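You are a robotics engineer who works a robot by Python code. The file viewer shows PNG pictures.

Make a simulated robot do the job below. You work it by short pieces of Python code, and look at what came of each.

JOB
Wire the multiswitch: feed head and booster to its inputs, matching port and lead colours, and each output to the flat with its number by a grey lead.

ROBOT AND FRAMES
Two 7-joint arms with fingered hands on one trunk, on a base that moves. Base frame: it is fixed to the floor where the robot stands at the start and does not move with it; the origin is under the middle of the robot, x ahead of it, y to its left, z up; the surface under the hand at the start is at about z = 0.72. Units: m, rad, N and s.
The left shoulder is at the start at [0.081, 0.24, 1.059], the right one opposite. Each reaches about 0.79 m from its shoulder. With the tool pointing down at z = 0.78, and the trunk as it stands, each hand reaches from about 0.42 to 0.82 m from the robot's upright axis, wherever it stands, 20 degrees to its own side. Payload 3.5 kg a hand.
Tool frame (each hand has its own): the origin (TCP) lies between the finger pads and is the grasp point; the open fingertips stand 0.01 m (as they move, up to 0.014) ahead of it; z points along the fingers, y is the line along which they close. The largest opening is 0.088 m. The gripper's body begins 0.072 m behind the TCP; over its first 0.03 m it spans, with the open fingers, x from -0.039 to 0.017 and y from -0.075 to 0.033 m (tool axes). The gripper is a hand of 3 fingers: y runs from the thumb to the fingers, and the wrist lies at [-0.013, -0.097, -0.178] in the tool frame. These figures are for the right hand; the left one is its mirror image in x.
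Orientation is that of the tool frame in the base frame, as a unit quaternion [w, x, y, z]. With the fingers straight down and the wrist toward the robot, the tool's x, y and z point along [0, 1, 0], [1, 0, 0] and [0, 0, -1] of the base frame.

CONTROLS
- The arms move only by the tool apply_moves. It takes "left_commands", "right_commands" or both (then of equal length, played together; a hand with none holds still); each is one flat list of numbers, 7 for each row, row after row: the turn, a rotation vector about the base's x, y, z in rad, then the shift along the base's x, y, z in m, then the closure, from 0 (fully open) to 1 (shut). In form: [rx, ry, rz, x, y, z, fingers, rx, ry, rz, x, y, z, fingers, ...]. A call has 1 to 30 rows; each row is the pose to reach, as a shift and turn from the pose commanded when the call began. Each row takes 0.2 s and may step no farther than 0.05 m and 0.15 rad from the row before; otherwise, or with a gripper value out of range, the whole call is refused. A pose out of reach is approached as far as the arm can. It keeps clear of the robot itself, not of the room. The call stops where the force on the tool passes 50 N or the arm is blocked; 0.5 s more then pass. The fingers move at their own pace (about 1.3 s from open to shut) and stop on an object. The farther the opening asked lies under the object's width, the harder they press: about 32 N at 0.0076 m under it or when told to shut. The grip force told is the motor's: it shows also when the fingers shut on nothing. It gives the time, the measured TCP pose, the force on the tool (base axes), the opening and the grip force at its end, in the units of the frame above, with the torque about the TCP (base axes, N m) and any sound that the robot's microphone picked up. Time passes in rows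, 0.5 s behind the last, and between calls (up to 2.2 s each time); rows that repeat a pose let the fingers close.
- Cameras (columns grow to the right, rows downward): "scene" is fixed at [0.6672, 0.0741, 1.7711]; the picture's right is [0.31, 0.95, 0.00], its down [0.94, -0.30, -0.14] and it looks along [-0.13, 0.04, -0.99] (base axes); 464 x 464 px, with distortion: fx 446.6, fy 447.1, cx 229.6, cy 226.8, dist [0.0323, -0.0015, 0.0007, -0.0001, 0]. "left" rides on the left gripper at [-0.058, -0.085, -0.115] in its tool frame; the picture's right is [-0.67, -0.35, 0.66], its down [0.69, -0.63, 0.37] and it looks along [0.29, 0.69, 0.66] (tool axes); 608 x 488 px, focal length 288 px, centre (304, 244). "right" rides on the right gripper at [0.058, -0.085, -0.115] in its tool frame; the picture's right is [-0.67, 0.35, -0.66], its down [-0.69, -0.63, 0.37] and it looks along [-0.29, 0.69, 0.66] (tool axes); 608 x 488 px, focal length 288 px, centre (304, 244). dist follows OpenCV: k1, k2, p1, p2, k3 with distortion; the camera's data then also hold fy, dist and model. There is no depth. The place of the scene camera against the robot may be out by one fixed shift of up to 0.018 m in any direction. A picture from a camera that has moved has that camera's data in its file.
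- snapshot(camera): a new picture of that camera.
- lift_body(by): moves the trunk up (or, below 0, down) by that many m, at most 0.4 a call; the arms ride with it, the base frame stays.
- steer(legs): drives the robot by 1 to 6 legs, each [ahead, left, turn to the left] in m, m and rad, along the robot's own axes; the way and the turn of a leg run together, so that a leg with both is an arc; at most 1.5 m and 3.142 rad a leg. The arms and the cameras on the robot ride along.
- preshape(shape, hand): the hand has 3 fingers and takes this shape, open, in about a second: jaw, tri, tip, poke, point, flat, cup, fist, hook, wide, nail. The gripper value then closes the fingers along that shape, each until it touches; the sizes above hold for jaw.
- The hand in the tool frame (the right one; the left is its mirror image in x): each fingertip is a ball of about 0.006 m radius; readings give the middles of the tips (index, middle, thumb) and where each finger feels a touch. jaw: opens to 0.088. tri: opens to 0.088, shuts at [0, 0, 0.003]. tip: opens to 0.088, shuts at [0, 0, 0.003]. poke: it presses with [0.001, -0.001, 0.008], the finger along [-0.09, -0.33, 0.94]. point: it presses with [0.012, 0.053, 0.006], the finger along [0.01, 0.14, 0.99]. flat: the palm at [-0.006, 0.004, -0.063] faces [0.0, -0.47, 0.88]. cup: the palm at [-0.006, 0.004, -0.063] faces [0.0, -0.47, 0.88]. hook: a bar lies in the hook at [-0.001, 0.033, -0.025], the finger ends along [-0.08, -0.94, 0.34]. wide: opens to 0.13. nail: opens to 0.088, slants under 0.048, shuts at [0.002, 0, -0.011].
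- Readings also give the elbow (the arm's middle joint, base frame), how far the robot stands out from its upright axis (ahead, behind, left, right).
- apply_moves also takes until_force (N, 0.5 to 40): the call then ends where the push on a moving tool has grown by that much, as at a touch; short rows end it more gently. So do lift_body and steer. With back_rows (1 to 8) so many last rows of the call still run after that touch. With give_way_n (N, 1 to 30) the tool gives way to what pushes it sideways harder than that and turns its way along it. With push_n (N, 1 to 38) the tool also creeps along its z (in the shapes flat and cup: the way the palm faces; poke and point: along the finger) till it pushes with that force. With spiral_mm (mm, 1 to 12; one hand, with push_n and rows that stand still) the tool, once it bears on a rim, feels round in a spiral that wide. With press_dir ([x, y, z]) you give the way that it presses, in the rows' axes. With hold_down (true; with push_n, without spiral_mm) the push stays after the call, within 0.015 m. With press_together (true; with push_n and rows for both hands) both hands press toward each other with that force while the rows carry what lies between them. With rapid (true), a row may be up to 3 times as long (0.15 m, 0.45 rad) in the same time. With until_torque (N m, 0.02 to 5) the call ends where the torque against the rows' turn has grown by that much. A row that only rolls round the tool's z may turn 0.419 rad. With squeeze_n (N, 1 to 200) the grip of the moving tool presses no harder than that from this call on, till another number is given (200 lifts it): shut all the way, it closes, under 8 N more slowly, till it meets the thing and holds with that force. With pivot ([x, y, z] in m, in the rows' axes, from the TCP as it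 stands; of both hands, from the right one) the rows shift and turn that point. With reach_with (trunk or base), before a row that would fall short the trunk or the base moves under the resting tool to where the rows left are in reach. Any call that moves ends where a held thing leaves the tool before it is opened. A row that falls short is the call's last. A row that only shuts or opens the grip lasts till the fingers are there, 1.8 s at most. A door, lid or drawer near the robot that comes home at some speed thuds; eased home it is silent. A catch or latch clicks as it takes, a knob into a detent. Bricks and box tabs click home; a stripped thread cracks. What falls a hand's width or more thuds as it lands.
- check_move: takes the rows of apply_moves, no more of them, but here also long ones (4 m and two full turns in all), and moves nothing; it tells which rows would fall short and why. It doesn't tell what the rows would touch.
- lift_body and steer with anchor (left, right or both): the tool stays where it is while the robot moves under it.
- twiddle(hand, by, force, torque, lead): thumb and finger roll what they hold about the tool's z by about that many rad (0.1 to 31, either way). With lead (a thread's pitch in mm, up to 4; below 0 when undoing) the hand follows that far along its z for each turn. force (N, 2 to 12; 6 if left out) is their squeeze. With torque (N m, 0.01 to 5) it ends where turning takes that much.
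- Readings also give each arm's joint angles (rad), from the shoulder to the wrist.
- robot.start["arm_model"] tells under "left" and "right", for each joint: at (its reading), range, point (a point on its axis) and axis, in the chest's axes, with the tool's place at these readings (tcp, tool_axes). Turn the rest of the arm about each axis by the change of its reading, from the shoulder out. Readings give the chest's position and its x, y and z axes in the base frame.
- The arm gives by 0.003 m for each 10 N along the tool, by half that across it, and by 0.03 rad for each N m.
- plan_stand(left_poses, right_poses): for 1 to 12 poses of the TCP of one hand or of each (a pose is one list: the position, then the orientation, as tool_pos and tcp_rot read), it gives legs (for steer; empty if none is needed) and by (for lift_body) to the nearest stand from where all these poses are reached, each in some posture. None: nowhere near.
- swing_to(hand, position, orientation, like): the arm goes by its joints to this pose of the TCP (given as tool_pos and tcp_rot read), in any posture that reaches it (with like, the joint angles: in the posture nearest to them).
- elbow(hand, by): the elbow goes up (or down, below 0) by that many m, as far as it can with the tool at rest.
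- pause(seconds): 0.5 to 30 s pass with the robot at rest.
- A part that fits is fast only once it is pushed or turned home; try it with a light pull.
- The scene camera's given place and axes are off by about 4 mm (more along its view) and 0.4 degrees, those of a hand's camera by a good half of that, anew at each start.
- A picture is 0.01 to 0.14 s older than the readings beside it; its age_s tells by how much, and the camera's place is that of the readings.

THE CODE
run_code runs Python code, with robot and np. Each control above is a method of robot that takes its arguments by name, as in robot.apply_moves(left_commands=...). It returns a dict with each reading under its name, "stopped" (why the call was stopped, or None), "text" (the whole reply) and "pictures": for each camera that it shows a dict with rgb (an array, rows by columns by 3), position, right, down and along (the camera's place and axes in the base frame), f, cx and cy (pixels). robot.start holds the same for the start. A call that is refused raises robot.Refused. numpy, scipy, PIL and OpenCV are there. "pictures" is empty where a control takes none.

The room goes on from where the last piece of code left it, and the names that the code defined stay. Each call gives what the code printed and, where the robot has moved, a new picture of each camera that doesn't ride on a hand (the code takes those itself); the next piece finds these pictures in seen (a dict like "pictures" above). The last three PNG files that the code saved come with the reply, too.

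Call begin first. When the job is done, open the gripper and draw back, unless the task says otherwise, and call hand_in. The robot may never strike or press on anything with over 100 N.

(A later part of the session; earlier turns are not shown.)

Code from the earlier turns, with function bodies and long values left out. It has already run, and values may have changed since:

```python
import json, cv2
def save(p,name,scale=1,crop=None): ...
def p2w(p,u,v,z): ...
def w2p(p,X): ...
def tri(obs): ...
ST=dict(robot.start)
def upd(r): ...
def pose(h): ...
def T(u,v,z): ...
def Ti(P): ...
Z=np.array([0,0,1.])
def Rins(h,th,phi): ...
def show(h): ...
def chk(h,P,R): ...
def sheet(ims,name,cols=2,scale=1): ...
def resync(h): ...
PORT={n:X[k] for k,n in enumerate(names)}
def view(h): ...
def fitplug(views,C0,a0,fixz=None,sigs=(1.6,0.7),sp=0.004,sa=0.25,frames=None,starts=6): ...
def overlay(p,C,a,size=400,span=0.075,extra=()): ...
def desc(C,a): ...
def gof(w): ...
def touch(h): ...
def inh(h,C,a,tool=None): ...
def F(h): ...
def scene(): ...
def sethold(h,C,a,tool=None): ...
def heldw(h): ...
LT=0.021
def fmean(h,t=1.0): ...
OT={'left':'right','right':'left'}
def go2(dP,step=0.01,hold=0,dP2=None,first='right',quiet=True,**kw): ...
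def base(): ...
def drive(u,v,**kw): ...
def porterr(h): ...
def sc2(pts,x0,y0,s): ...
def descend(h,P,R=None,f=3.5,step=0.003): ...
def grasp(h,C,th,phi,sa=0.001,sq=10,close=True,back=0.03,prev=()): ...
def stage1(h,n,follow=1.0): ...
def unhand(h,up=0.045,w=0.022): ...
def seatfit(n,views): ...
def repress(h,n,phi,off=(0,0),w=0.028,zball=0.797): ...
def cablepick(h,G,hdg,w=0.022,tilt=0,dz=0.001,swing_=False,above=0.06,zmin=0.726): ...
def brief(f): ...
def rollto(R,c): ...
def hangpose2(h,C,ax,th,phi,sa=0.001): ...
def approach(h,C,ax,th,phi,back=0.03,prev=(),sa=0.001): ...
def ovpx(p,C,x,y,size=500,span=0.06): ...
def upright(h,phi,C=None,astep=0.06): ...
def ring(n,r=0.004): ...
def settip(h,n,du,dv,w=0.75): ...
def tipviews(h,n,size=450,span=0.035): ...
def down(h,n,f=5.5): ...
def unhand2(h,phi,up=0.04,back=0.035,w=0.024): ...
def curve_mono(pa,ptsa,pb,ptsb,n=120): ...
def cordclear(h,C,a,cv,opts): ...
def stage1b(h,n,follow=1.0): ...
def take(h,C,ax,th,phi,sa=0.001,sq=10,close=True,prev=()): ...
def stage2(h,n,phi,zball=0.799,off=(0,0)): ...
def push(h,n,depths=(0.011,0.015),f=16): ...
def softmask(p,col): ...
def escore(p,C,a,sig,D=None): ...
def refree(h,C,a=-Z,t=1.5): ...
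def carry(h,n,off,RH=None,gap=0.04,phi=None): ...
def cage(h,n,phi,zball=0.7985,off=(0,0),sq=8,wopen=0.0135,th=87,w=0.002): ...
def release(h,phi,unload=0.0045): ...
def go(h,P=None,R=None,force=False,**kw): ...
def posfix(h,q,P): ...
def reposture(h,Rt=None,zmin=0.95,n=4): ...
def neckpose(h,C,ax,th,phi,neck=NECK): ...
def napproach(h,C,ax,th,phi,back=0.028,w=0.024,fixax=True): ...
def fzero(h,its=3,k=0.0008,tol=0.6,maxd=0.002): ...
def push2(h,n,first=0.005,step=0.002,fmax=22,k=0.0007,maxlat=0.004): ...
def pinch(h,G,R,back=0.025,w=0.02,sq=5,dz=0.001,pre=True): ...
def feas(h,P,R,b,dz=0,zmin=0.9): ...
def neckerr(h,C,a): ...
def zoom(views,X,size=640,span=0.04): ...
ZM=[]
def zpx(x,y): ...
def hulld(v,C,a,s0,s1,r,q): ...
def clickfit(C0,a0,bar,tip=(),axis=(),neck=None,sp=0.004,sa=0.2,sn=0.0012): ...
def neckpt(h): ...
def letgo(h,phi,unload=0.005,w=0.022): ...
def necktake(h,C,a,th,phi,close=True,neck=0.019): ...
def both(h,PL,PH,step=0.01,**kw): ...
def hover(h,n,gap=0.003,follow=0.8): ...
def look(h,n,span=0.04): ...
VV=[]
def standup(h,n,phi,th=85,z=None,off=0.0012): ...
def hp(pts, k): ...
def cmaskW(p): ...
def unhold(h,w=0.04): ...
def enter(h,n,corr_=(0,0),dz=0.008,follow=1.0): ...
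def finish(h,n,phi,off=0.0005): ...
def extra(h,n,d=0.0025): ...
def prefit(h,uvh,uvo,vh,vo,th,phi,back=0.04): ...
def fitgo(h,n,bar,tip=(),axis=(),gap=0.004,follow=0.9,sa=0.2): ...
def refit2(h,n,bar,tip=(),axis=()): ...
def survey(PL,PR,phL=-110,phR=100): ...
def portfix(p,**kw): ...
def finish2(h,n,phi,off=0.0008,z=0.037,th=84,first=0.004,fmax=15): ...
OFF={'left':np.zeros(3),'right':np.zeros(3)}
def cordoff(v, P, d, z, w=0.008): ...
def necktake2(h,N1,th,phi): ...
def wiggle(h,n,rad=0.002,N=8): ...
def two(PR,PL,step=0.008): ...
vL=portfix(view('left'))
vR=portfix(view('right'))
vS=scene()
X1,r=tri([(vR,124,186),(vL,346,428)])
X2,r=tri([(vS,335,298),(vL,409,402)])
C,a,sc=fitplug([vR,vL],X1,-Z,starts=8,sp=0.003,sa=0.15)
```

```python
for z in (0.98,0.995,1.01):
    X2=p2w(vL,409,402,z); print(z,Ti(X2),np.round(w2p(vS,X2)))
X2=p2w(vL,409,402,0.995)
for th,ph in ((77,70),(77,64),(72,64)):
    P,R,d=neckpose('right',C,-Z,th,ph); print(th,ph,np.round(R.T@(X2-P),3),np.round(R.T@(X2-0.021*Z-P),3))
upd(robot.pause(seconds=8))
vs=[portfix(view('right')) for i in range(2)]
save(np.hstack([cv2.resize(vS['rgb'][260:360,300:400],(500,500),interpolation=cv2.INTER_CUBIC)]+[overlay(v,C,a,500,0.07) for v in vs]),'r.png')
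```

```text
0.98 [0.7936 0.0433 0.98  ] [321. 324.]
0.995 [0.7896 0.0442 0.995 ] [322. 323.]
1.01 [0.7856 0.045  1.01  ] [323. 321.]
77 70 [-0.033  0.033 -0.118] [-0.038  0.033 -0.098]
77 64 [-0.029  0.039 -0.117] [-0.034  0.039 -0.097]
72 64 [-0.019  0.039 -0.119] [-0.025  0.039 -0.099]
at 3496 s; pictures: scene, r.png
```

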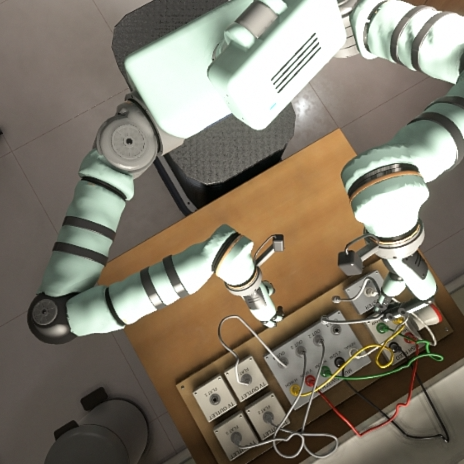

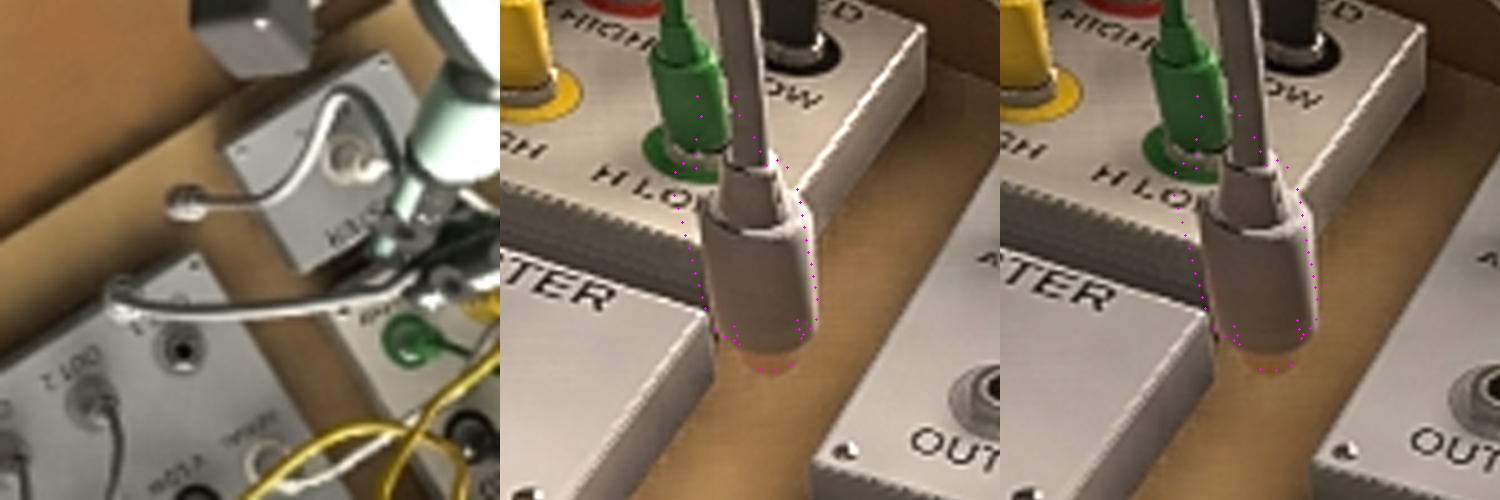

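```python
vL=portfix(view('left')); vR=vs[-1]
C,a=prefit('right',(123,189),(346,428),vR,vL,77,64); show('right')
vs=[z[0] for z in ZM]
C,a,sc=fitplug(vs,C,-Z,starts=8,sp=0.003,sa=0.1); print(desc(C,a),sc)
sheet([overlay(v,C,a,420,0.06) for v in vs],'r.png',3)
```

```text
[0.7811 0.1098 0.8611] [[-2.6, -0.2], [1.1, -0.3]]
None None
C [0.7854 0.1129 0.8557] head -3.3 pitch -87.0 6.6
right T [0.7643 0.0732 0.8833] F [-0.1  0.5  0.4] w 0.0244 gf 0.1 q [ 1.91  0.91 -1.25  2.07  1.76 -2.07  2.78] el [ 0.62 -0.22  1.06] stop None
C [0.7859 0.1128 0.8549] head 3.9 pitch -87.4 6.266492842796963
at 3501 s; pictures: scene, r.png
```

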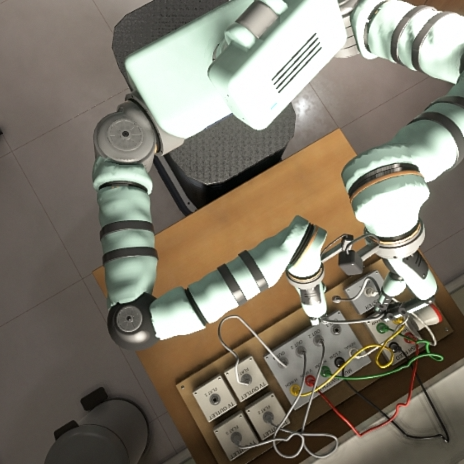

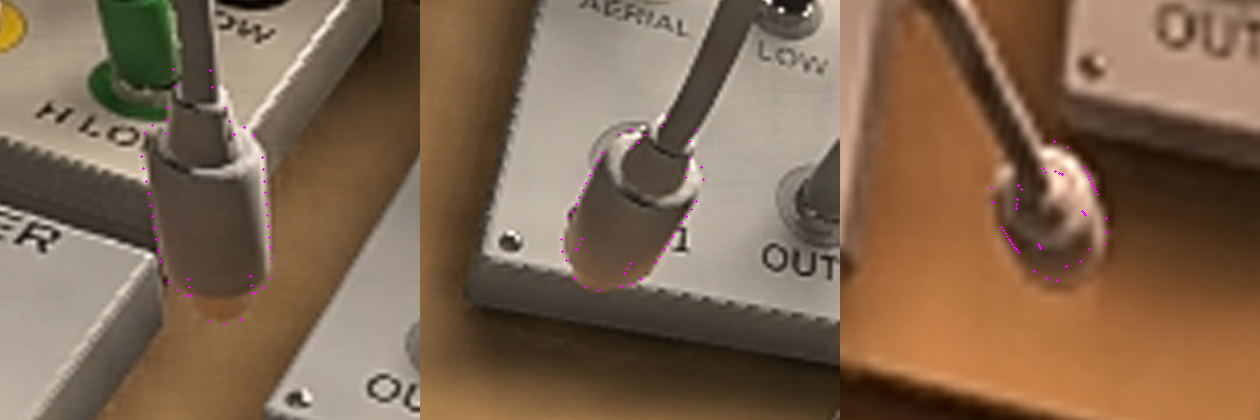

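```python
h='right'; n='o1'
necktake2(h,C-0.0195*a+T(-0.0004,-0.0002,0.0005),77,64)
```

```text
0.0035 3.3 [[0.0037, 0.0055, 0.003], [-0.0022, 0.0029, 0.0029], [-0.0006, 0.0014, 0.0023]] [[0.0083, 0.0089, 0.0028], [-0.0067, 0.0047, 0.0025], [-0.0003, -0.0037, 0.0007]]
at 3507 s; pictures: scene, r.png
```

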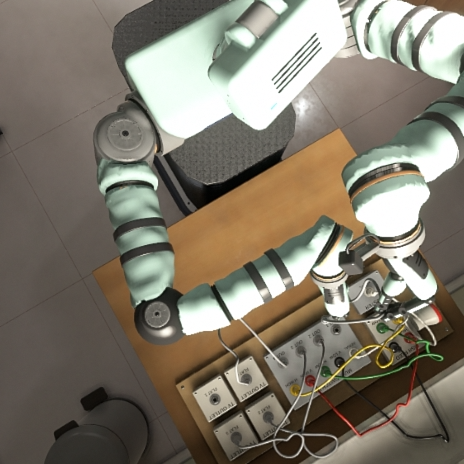

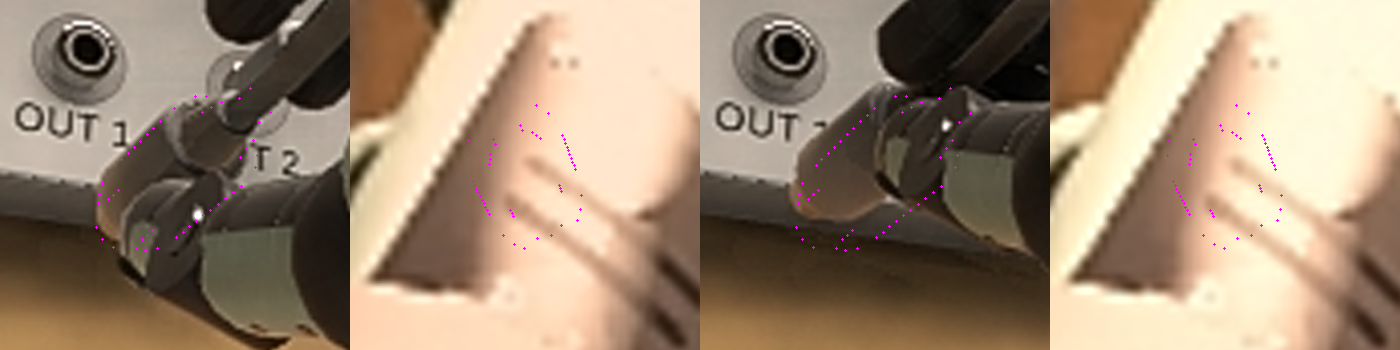

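```python
N=neckpt(h)
r=go('left',N+T(0.03,0.07,0.268),Rins('left',54,-72),step=0.008,quiet=True,until_force=2.5); print(r['stopped'],F('left'))
N=neckpt(h); R=Rins(h,78,82); c=pose(h)[1].T@(N-pose(h)[0])
go(h,N-R@c,R,step=0.005,astep=0.06,quiet=True)
r=both(h,PORT[n]+0.075*Z+T(-0.02,0.004,0),PORT[n]+T(0.015,0.074,0.343),until_force=3); print(r['stopped'],F('left'),F('right'))
r=both(h,PORT[n]+0.056*Z,PORT[n]+T(0.035,0.07,0.324),until_force=3); print(r['stopped'],F('left'),F('right'),touch(h))
upd(robot.pause(seconds=1.5))
VV[:]=[portfix(view(h)),portfix(view(OT[h]))]
zoom(VV,neckpt(h)-0.022*Z,span=0.05); print(np.round(Ti(neckpt(h)-PORT[n])*1000,1),[v.get('nfix') for v in VV]); sheet(VV,'r.png',2)
```

```text
None [0.  0.6 0. ]
None [ 0.1 -0.6 -0.8] [-0.2 -0.2  0.4]
None [ 0.1  0.2 -0.2] [-0.   0.3  0.9] [[0.0026, 0.0039, 0.0053], [-0.0045, 0.0029, 0.0086], -]
[ 0.5 -0.3 55.8] [None, None]
at 3524 s; pictures: scene, z.png, r.png
```

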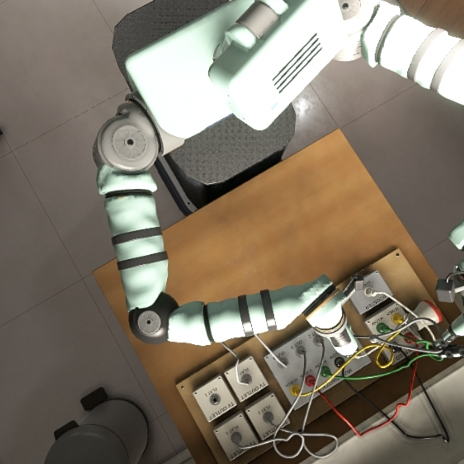

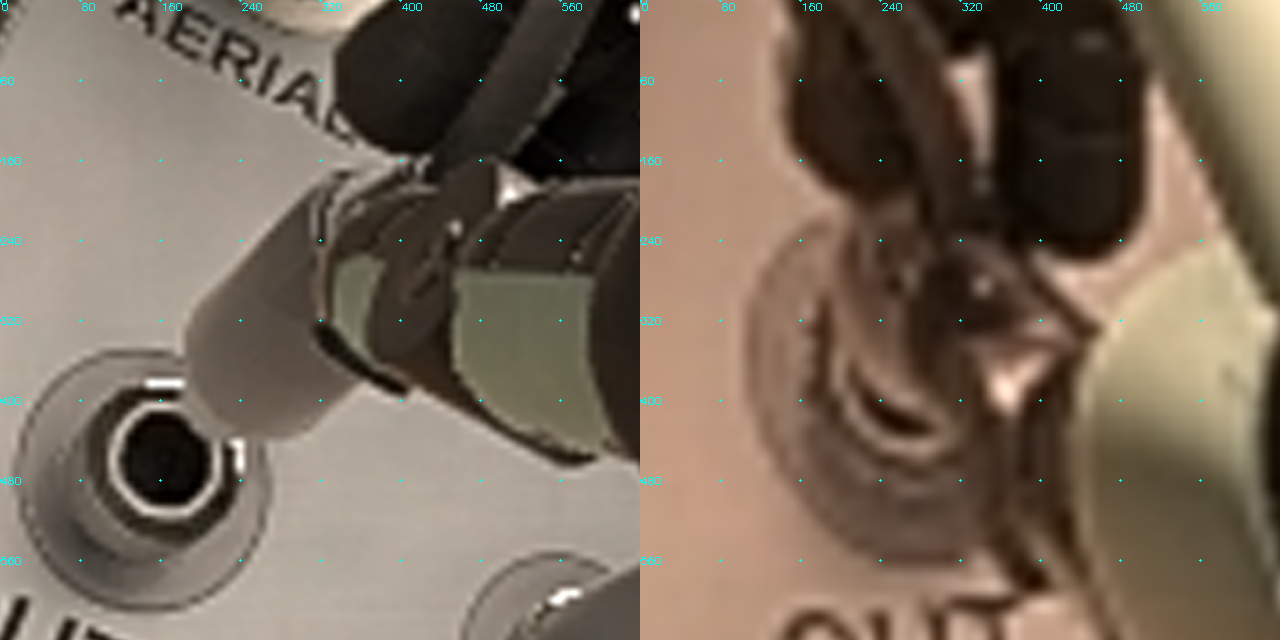

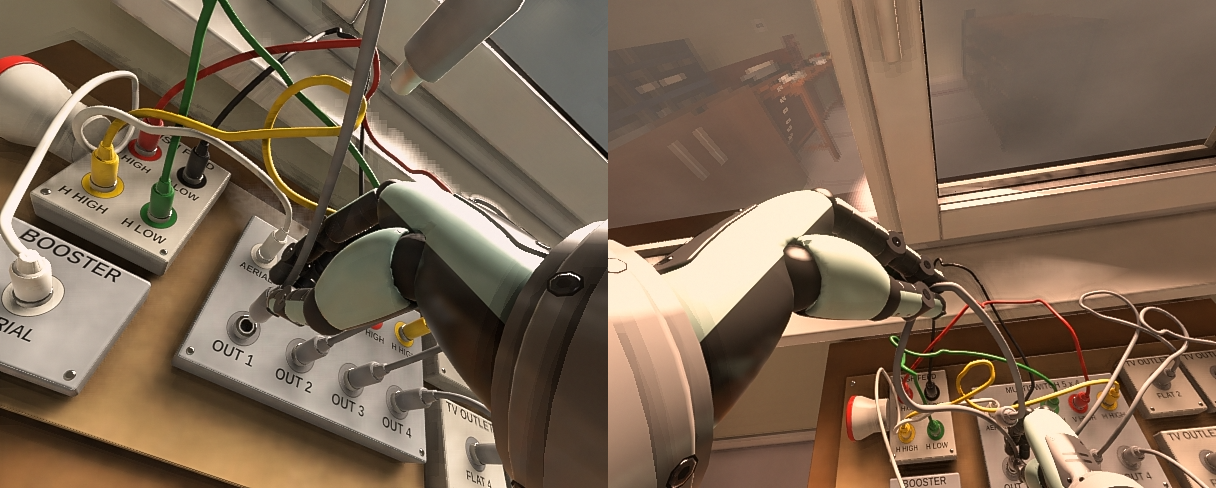

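```python
for k,(x,y) in enumerate([(163,459),(897,392)]):
    j,p=zpx(x,y); d=PORT[n]-p2w(VV[k],*p,PORT[n][2]); print(np.round(Ti(d)*1000,1))
    if k==0: OFF[VV[k]['hand']]=d; VV[k]['position']=np.array(VV[k]['position'])+d
bar=[(335,178),(285,222),(235,270),(195,320),(186,360),(197,400),(235,433),(280,435),(320,415),(360,382),(842,250),(838,300),(848,350),(878,390),(920,415)]
C3,a3=clickfit(neckpt(h)-0.02*Z,-Z,bar,sa=0.2,sp=0.004,neck=neckpt(h)+T(0.001,0.001,-0.002),sn=0.001)
print(inh(h,C3,a3),np.round(Ti(C3-0.018*a3-neckpt(h))*1000,1),np.round(Ti(C3+LT*a3-PORT[n])*1000,1))
sethold(h,C3,a3); hover(h,n,0.003,follow=1.0)
C,a=heldw(h); sheet([overlay(v,C,a,400,0.05) for v in VV],'r.png',2)
```

```text
[0.4 0.3 0. ]
[-0.1 -1.1  0. ]
C [0.8572 0.096  0.7944] head 1.3 pitch -87.6 rms 1.09 tip sd [0.7 0.4 1.1]
inhand c [-4.5  1.5 24.6] th 78.2 yaw 2.5 [ 0.6  0.1 -4.6] [ 2.7 -0.1 12.2]
(array([-0.5, -0. ,  3.9]), 2.4) [0.1 0.6 0.6] [-0.3  0.6 -0.7] [[0.0032, 0.004, 0.0049], [-0.0036, 0.0031, 0.0091], [0.0007, -0.0015, 0.0038]]
at 3527 s; pictures: scene, z.png, r.png
```

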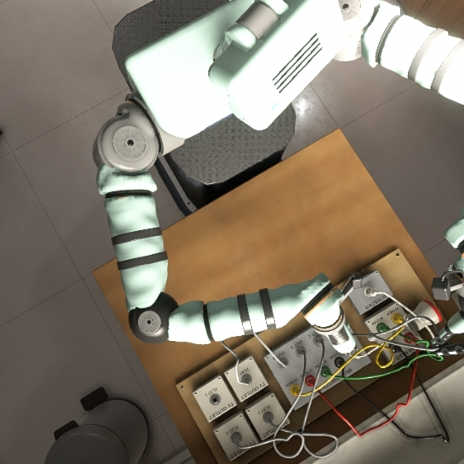

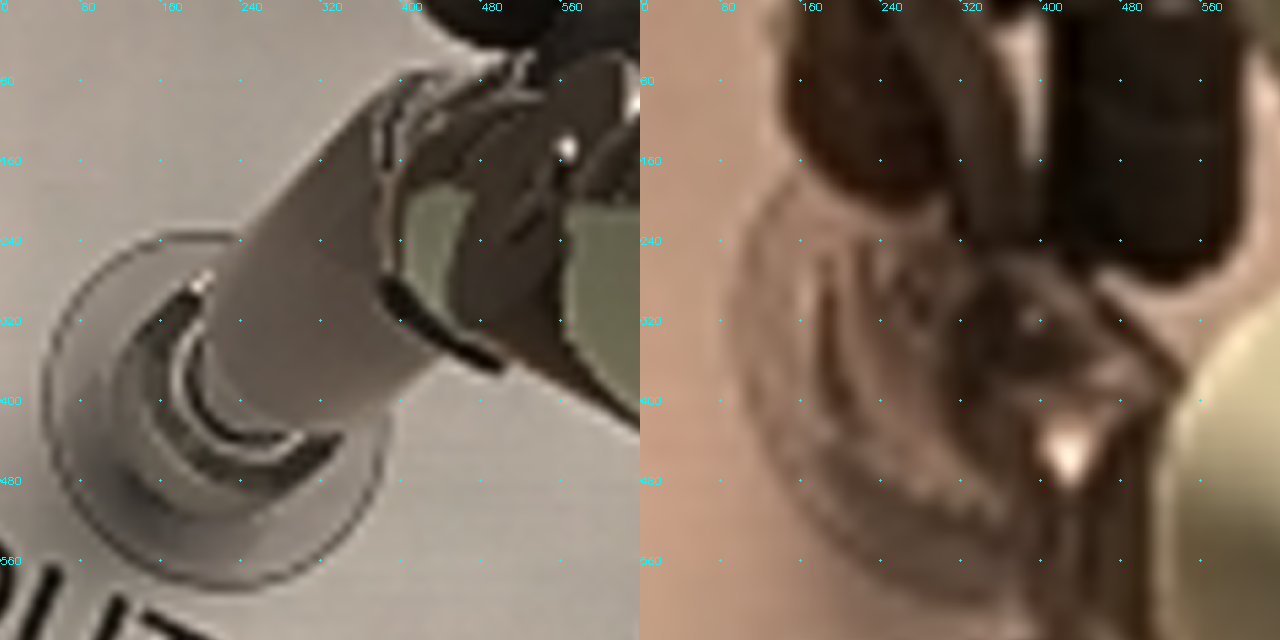

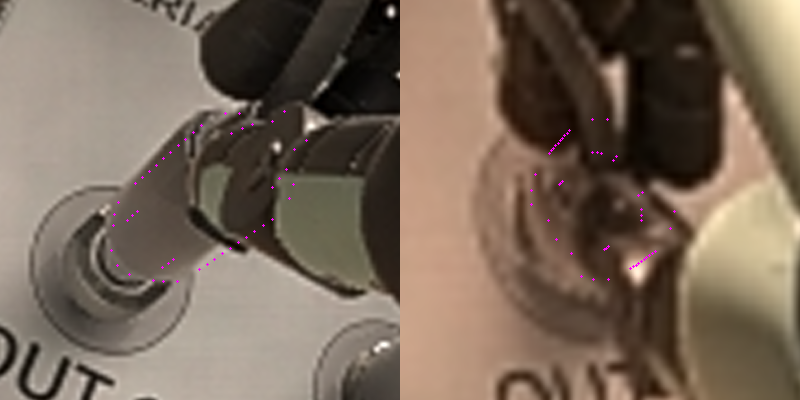

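```python
print(np.round(Ti(neckpt(h)-PORT[n])*1000,1))
enter(h,n,(2.6,-0.8),0.004)
```

```text
[-2.7 -0.2 47.5]
(array([ 2.8, -1.8, -0.6]), 2.4) [] [ 0.6 -1.9 43. ] [-1.  -0.2  0.3] [-, [-0.0045, 0.0031, 0.0087], [0.0004, -0.001, 0.0032]]
at 3531 s; pictures: scene, z.png
```

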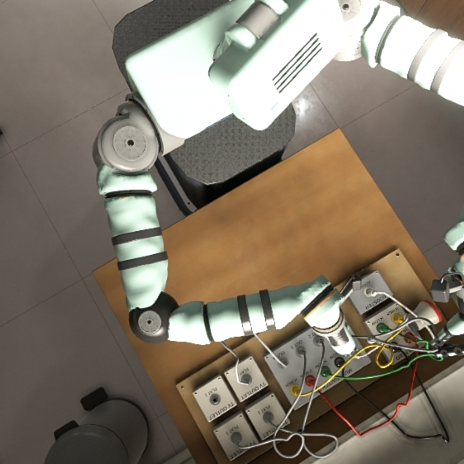

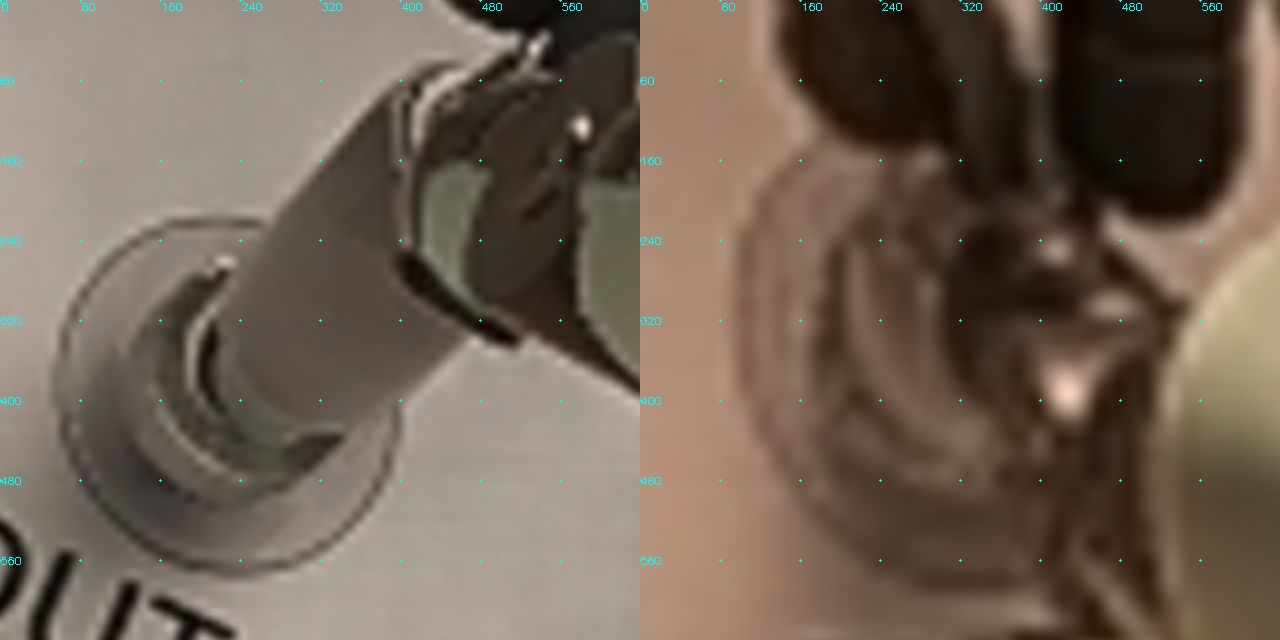

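```python
j,p=zpx(278,382); j,p0=zpx(264,371)
for z in (0,0.0015,0.003,0.0045):
    print(z,np.round(Ti(p2w(VV[0],*p,PORT[n][2]+z)-p2w(VV[0],*p0,PORT[n][2]))*1000,1))
```

```text
0 [-0.2 -1.1  0. ]
0.0015 [-0.9 -0.8  1.5]
0.003 [-1.7 -0.4  3. ]
0.0045 [-2.4 -0.1  4.5]
at 3531 s; pictures: none, as the robot has not moved
```

```python
enter(h,n,(1.1,0.6),0.0055)
```

```text
right T [0.8561 0.0941 0.8057] F [ 1.2 -0.6 -0.2] w 0.0007 gf 0.6 q [ 1.62  0.77 -1.12  1.69  1.31 -1.6   1.98] el [ 0.63 -0.2   0.96] stop stopped in row 6 (right hand): the force on the tool changed by as much as was asked; the commanded pose now lies on the row's line, as far along as the tool got
(array([ 3.1, -1.3, -1.5]), 2.4) [] [ 0.9 -1.5 42.1] [ 0.   0.2 -0.4] [[0.0042, 0.0038, 0.0042], [-0.0054, 0.0037, 0.0103], [0.001, -0.0009, 0.0044]]
at 3534 s; pictures: scene, z.png
```

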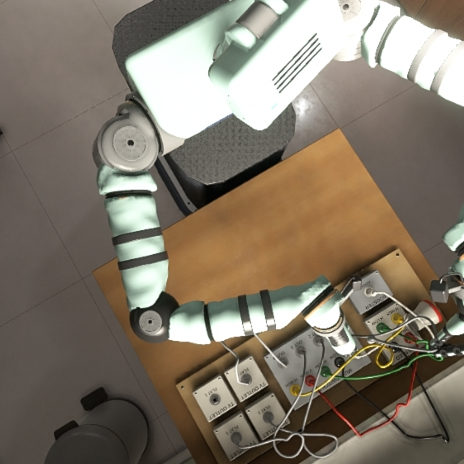

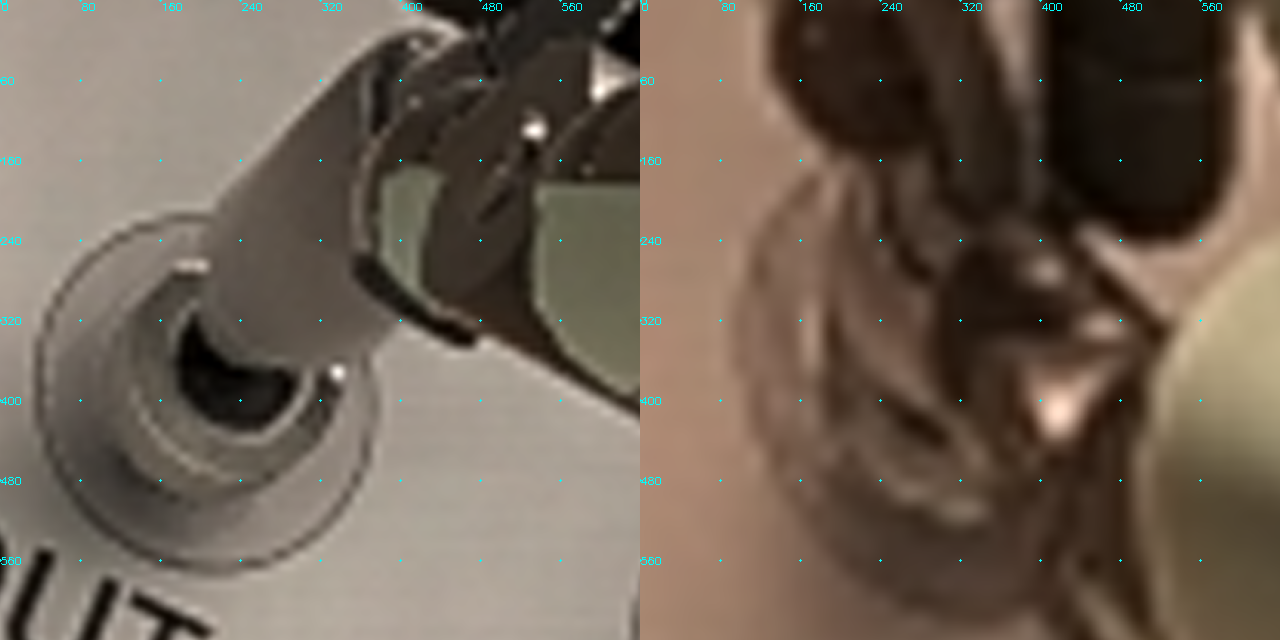

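```python
go2(0.0025*Z,step=0.001,first=h,hold=3); print(np.round(Ti(neckpt(h)-PORT[n])*1000,1),touch(h),ST['right_fingertips'])
go2(T(-0.003,-0.001,0),step=0.001,first=h,hold=3); print(np.round(Ti(neckpt(h)-PORT[n])*1000,1),touch(h))
look(h,n)
```

```text
[ 0.3 -1.6 43.3] [[0.0041, 0.0036, 0.0035], -, [0.001, -0.0012, 0.0046]] [[0.0071, 0.0071, 0.004], [-0.0077, 0.0053, 0.0029], [0.0002, -0.007, 0.0014]]
[-1.1 -2.9 43.6] [[0.0042, 0.0038, 0.0044], -, [0.0014, -0.0014, 0.0036]]
at 3537 s; pictures: scene, z.png
```

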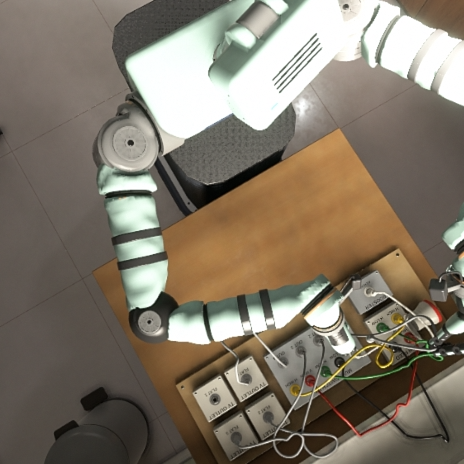

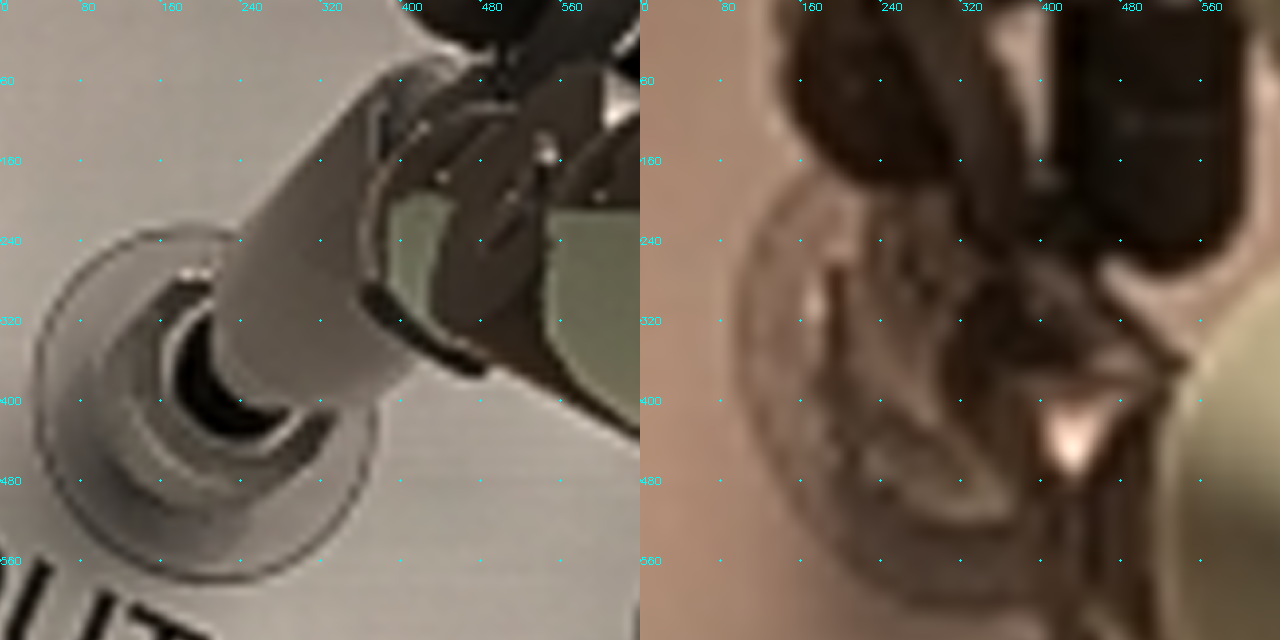

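```python
j,p=zpx(272,351); j,p0=zpx(238,376)
for z in (0,0.0015,0.003):
    print(z,np.round(Ti(p2w(VV[0],*p,PORT[n][2]+z)-p2w(VV[0],*p0,PORT[n][2]))*1000,1))
e=Ti(p2w(VV[0],*p,PORT[n][2]+0.0016)-p2w(VV[0],*p0,PORT[n][2]))*1000
go2(T(-e[0]/1000,-e[1]/1000,0),step=0.001,first=h,hold=3); print(np.round(Ti(neckpt(h)-PORT[n])*1000,1),touch(h))
look(h,n)
```

```text
0 [ 2.6 -1.5  0. ]
0.0015 [ 1.9 -1.1  1.5]
0.003 [ 1.1 -0.8  3. ]
[-3.  -0.2 43.3] [[0.0045, 0.0041, 0.0039], -, [0.001, -0.0012, 0.0044]]
at 3538 s; pictures: scene, z.png
```

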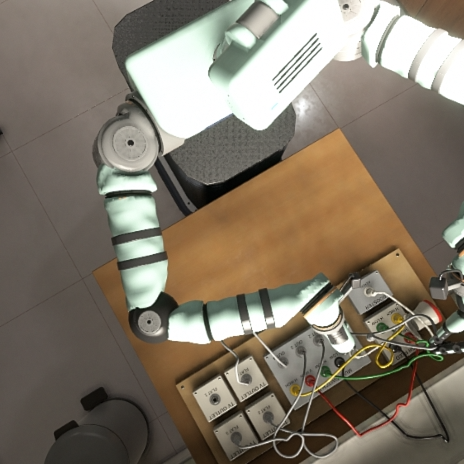

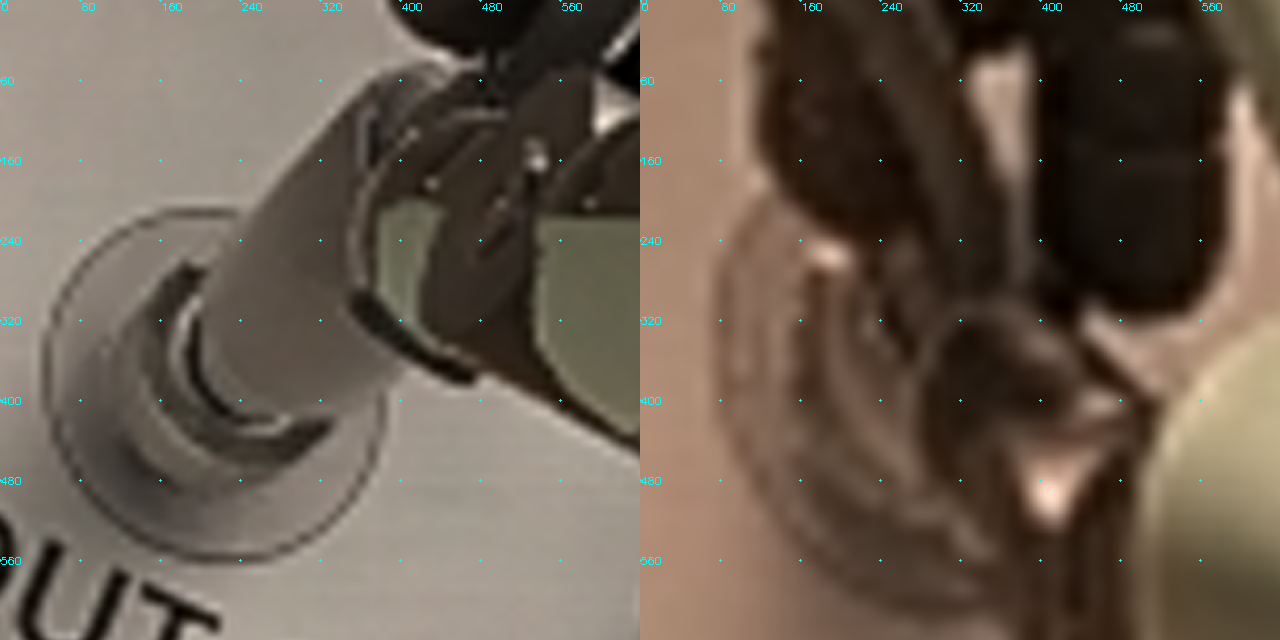

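```python
go2(T(0.0004,0,-0.0045),step=0.0007,first=h,hold=2); print(np.round(Ti(neckpt(h)-PORT[n])*1000,1),np.round(Ti(fmean(h,0.6)),1),touch(h))
look(h,n)
```

```text
[-2.3 -0.5 40.5] [ 0.1 -0.2  2.3] [[0.0039, 0.0035, 0.0044], [-0.0055, 0.0027, 0.0091], [0.001, -0.0006, 0.004]]
at 3541 s; pictures: scene, z.png
```

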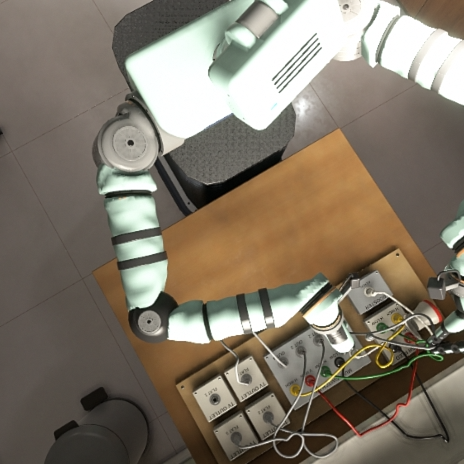

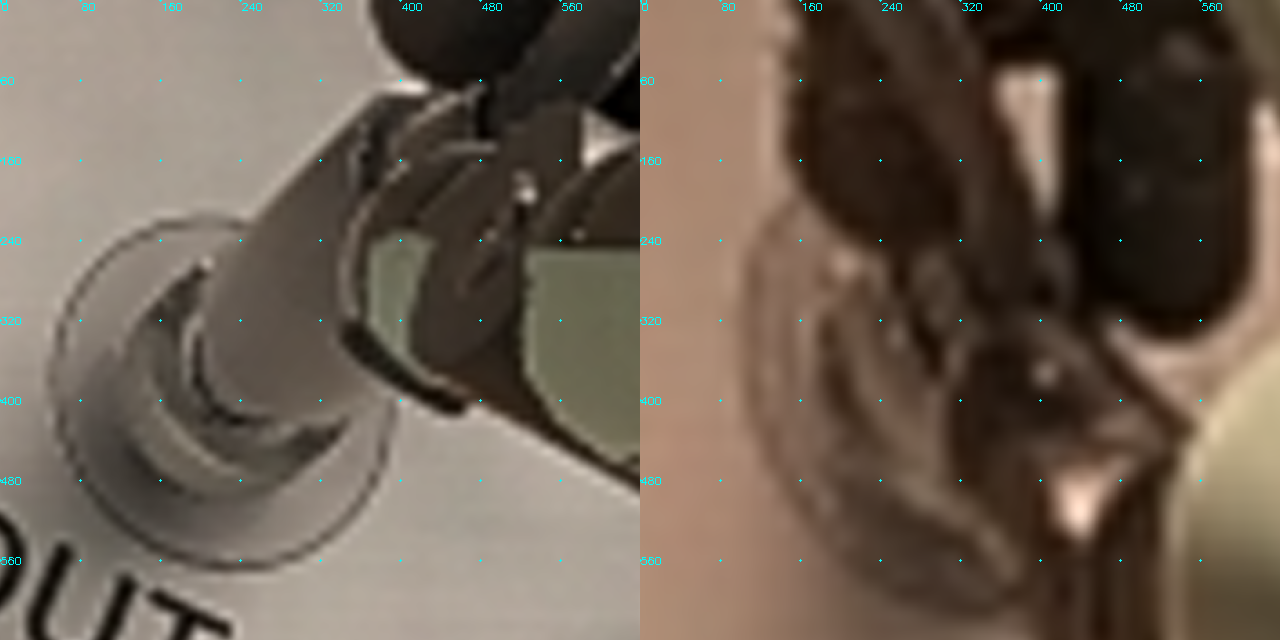

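```python
ok=finish2(h,n,82,off=0.0,z=0.0385,th=83,fmax=14)
```

```text
neck [-2.3 -0.5 40.5]
neck [ 0.5 -0.1 38.3] [-0.3  0.1  2.3] [[0.004, 0.004, 0.0036], [-0.0051, 0.0024, 0.0093], [0.0009, -0.0007, 0.0044]] 0.2
z 0.8000 [ 0.2 -0.4  6.4] [] None [[0.0046, 0.0034, 0.0038], [-0.0061, 0.0024, 0.0078], [0.0015, -0.0026, 0.0044]]
z 0.7990 [ 0.3 -1.3  8.2] [] None [[0.0041, 0.0044, 0.0042], [-0.0056, 0.0021, 0.0079], [0.0002, -0.0022, 0.0042]]
z 0.7981 [ 0.6 -1.1 10. ] [] None [-, [-0.0067, 0.001, 0.0067], [-0.0003, -0.0027, 0.0039]]
z 0.7969 [ 0.5 -1.6 11.5] [] None [-, [-0.0063, -0.0002, 0.0073], [0.0001, -0.0032, 0.0038]]
z 0.7928 [-0.3 -0.9  7.5] ['heard: snap'] None [[0.0026, 0.0035, 0.0041], [-0.0049, 0.0007, 0.0068], [-0.0001, -0.0032, 0.0043]]
True [-2.1  0.  28.7]
at 3549 s; pictures: scene, z.png
```

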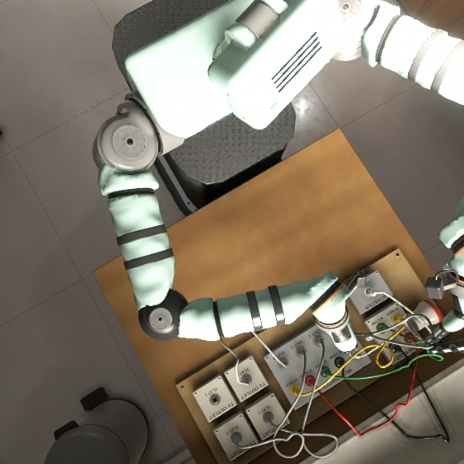

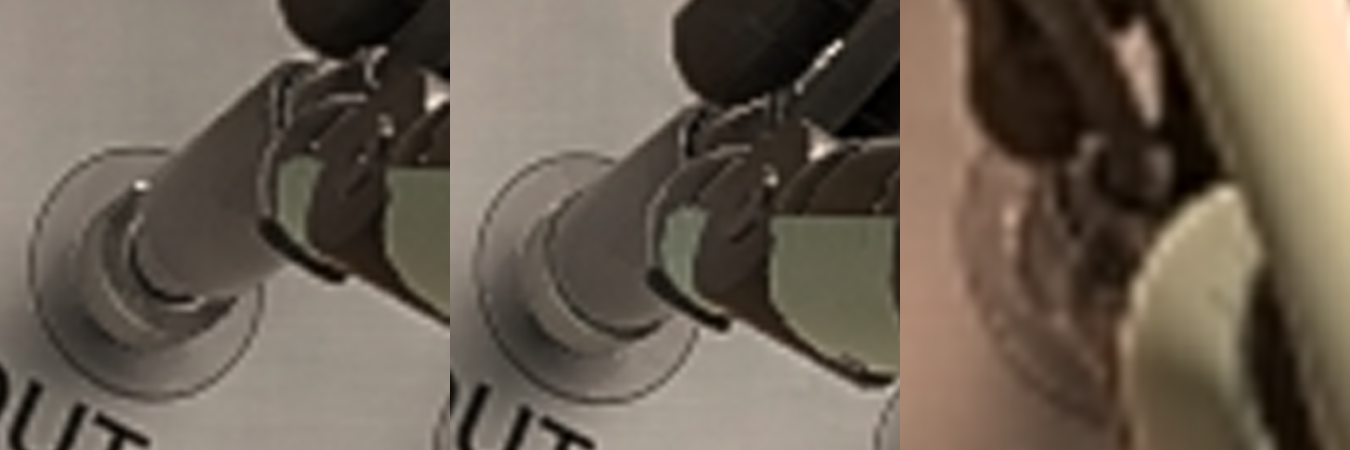

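```python
extra(h,n); letgo(h,82,unload=0.007)
r=go('right',T(0.835,0.045,0.875),Rins('right',76,82),step=0.008,quiet=True,until_force=3); print(r['stopped'])
r=go('right',T(0.80,-0.02,0.97),Rins('right',72,82),step=0.012,quiet=True); 
r=go('left',T(0.855,0.085,1.05),Rins('left',55,-70),step=0.006,quiet=True,until_force=2.5); print(r['stopped'],F('left'),ST['left_fingertips'])
OFF={'left':np.zeros(3),'right':np.zeros(3)}
vL=portfix(view('left')); vR=portfix(view('right'))
sheet([vL,vR],'r.png',2)
```

```text
extra [-0.7 -1.1 10.3] [-2.3 -0.4 28.8] []
letgo None [-0.   0.3  0. ] [ 0.5 -0.  -1. ] None []
None
None [ 0.1  0.1 -0.3] [[-0.0095, 0.0039, 0.0039], [0.0074, 0.0049, 0.0038], [-0.001, -0.0044, 0.0044]]
at 3569 s; pictures: scene, r.png
```

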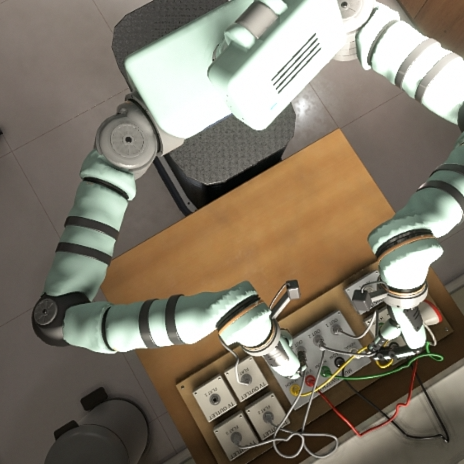

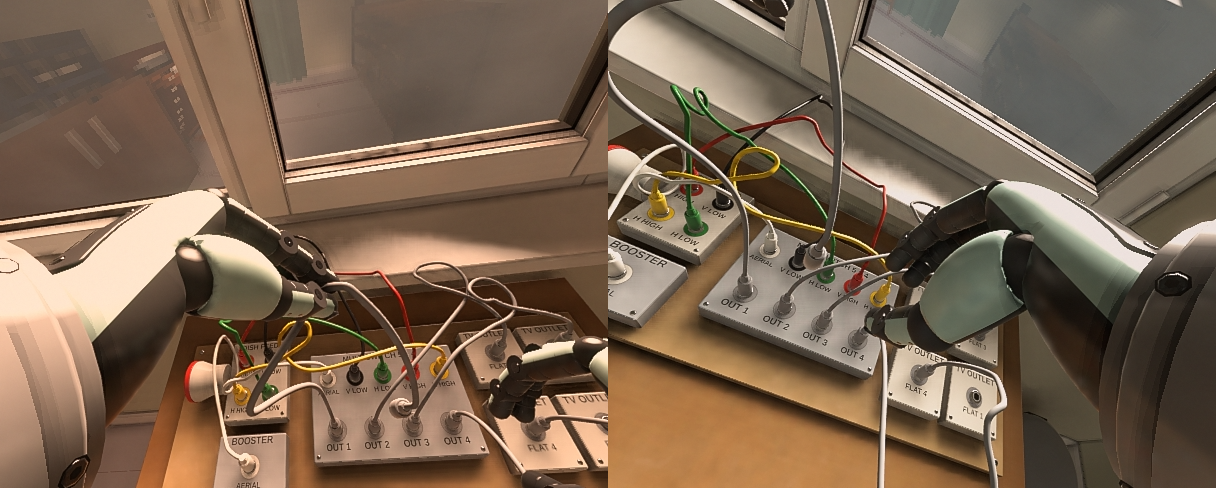

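```python
go('right',T(0.81,-0.06,0.975),step=0.01,quiet=True)
drive(0.21,0.02,anchor='both'); show('left'); show('right')
upd(robot.pause(seconds=3))
vL=portfix(view('left')); vR=portfix(view('right'))
sheet([vL,vR],'r.png',2); print([v.get('nfix') for v in (vL,vR)])
```

```text
base [0.2068 0.0191 0.222 ] None
left T [0.856  0.0829 1.0501] F [ 0.4 -0.1 -0.6] w 0.0 gf 5.1 q [ 2.01  1.05 -1.04  1.71  1.7  -1.57  2.19] el [0.6  0.4  1.09] stop None
right T [ 0.8104 -0.0613  0.9752] F [-0.1  0.3 -0.8] w 0.0213 gf 0.0 q [ 1.86  1.05 -0.97  1.88  1.76 -1.77  2.04] el [ 0.6  -0.37  1.06] stop None
[None, None]
at 3577 s; pictures: scene, r.png
```

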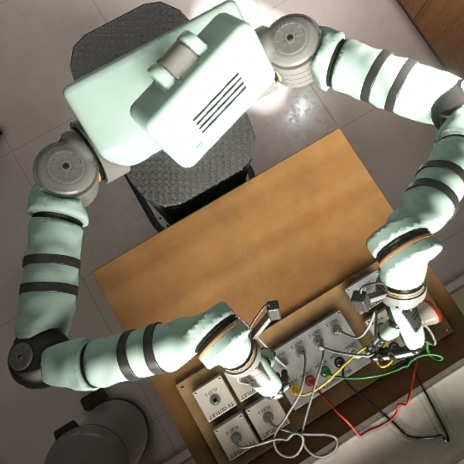

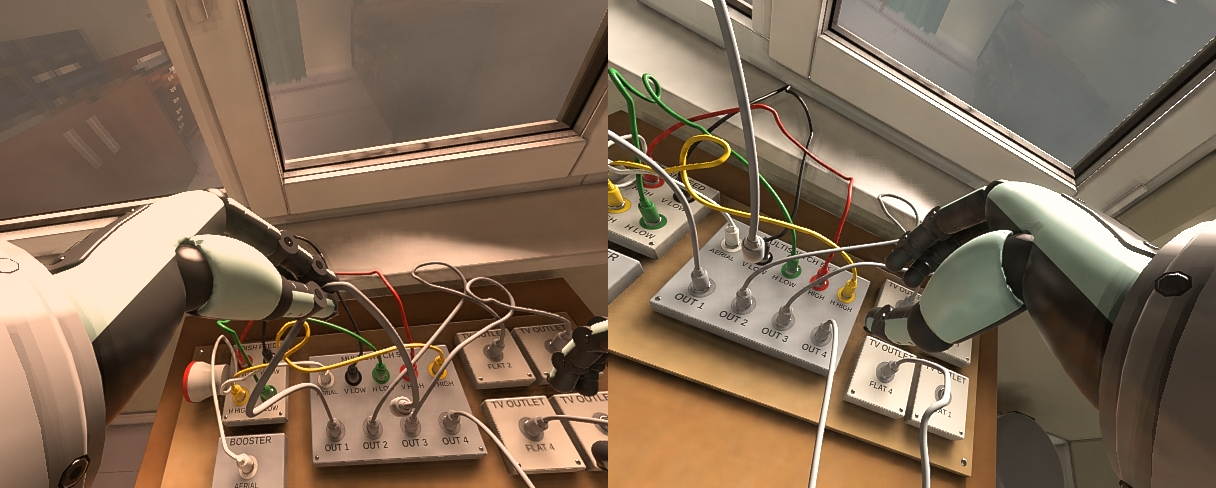

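```python
C,a=prefit('right',(145,250),(400,406),vR,vL,77,82); show('right')
vs=[z[0] for z in ZM]
C,a,sc=fitplug(vs,C,-Z,starts=8,sp=0.003,sa=0.15); print(desc(C,a),sc)
sheet([overlay(v,C,a,420,0.06) for v in vs],'r.png',3)
```

```text
[0.8401 0.0328 0.9027] [[0.4, -0.2], [-0.1, 0.4]]
1 None
C [0.8405 0.0329 0.9015] head 20.5 pitch -77.5 5.5
right T [ 0.8332 -0.0095  0.9255] F [ 0.1 -0.2  0.1] w 0.0229 gf 0.1 q [ 1.87  0.83 -1.09  1.72  1.63 -1.79  2.06] el [ 0.63 -0.31  1.04] stop None
C [0.8405 0.0331 0.902 ] head 21.1 pitch -76.7 6.071383139281171
at 3583 s; pictures: scene, r.png
```

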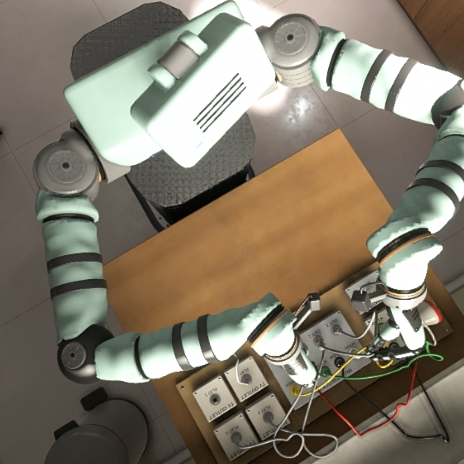

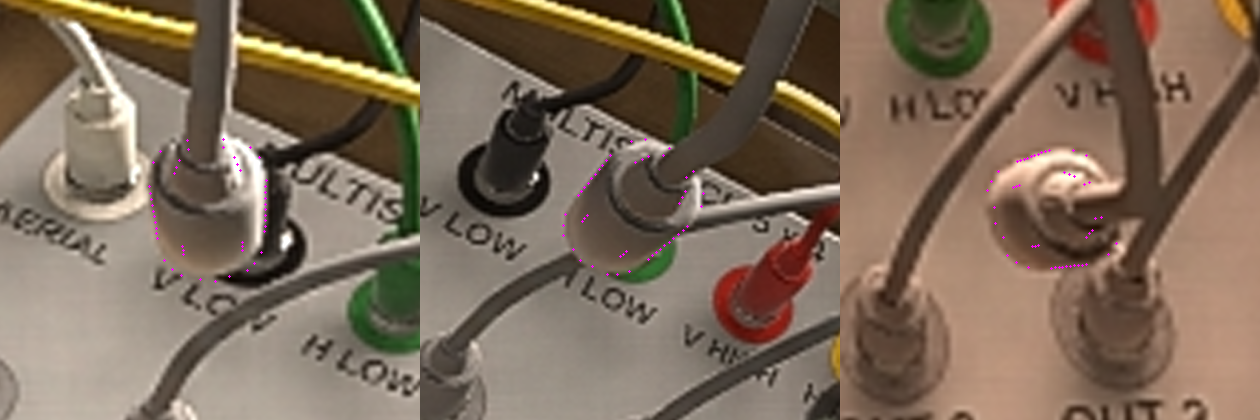

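```python
n='f1'
necktake2(h,C-0.0192*a,77,82)
```

```text
0.0064 3.2 [[0.0041, 0.004, 0.002], -, [0.0009, -0.0009, 0.0018]] [[0.0083, 0.0079, 0.003], [-0.007, 0.0073, 0.0014], [-0.0007, -0.0066, 0.0019]]
at 3588 s; pictures: scene, r.png
```

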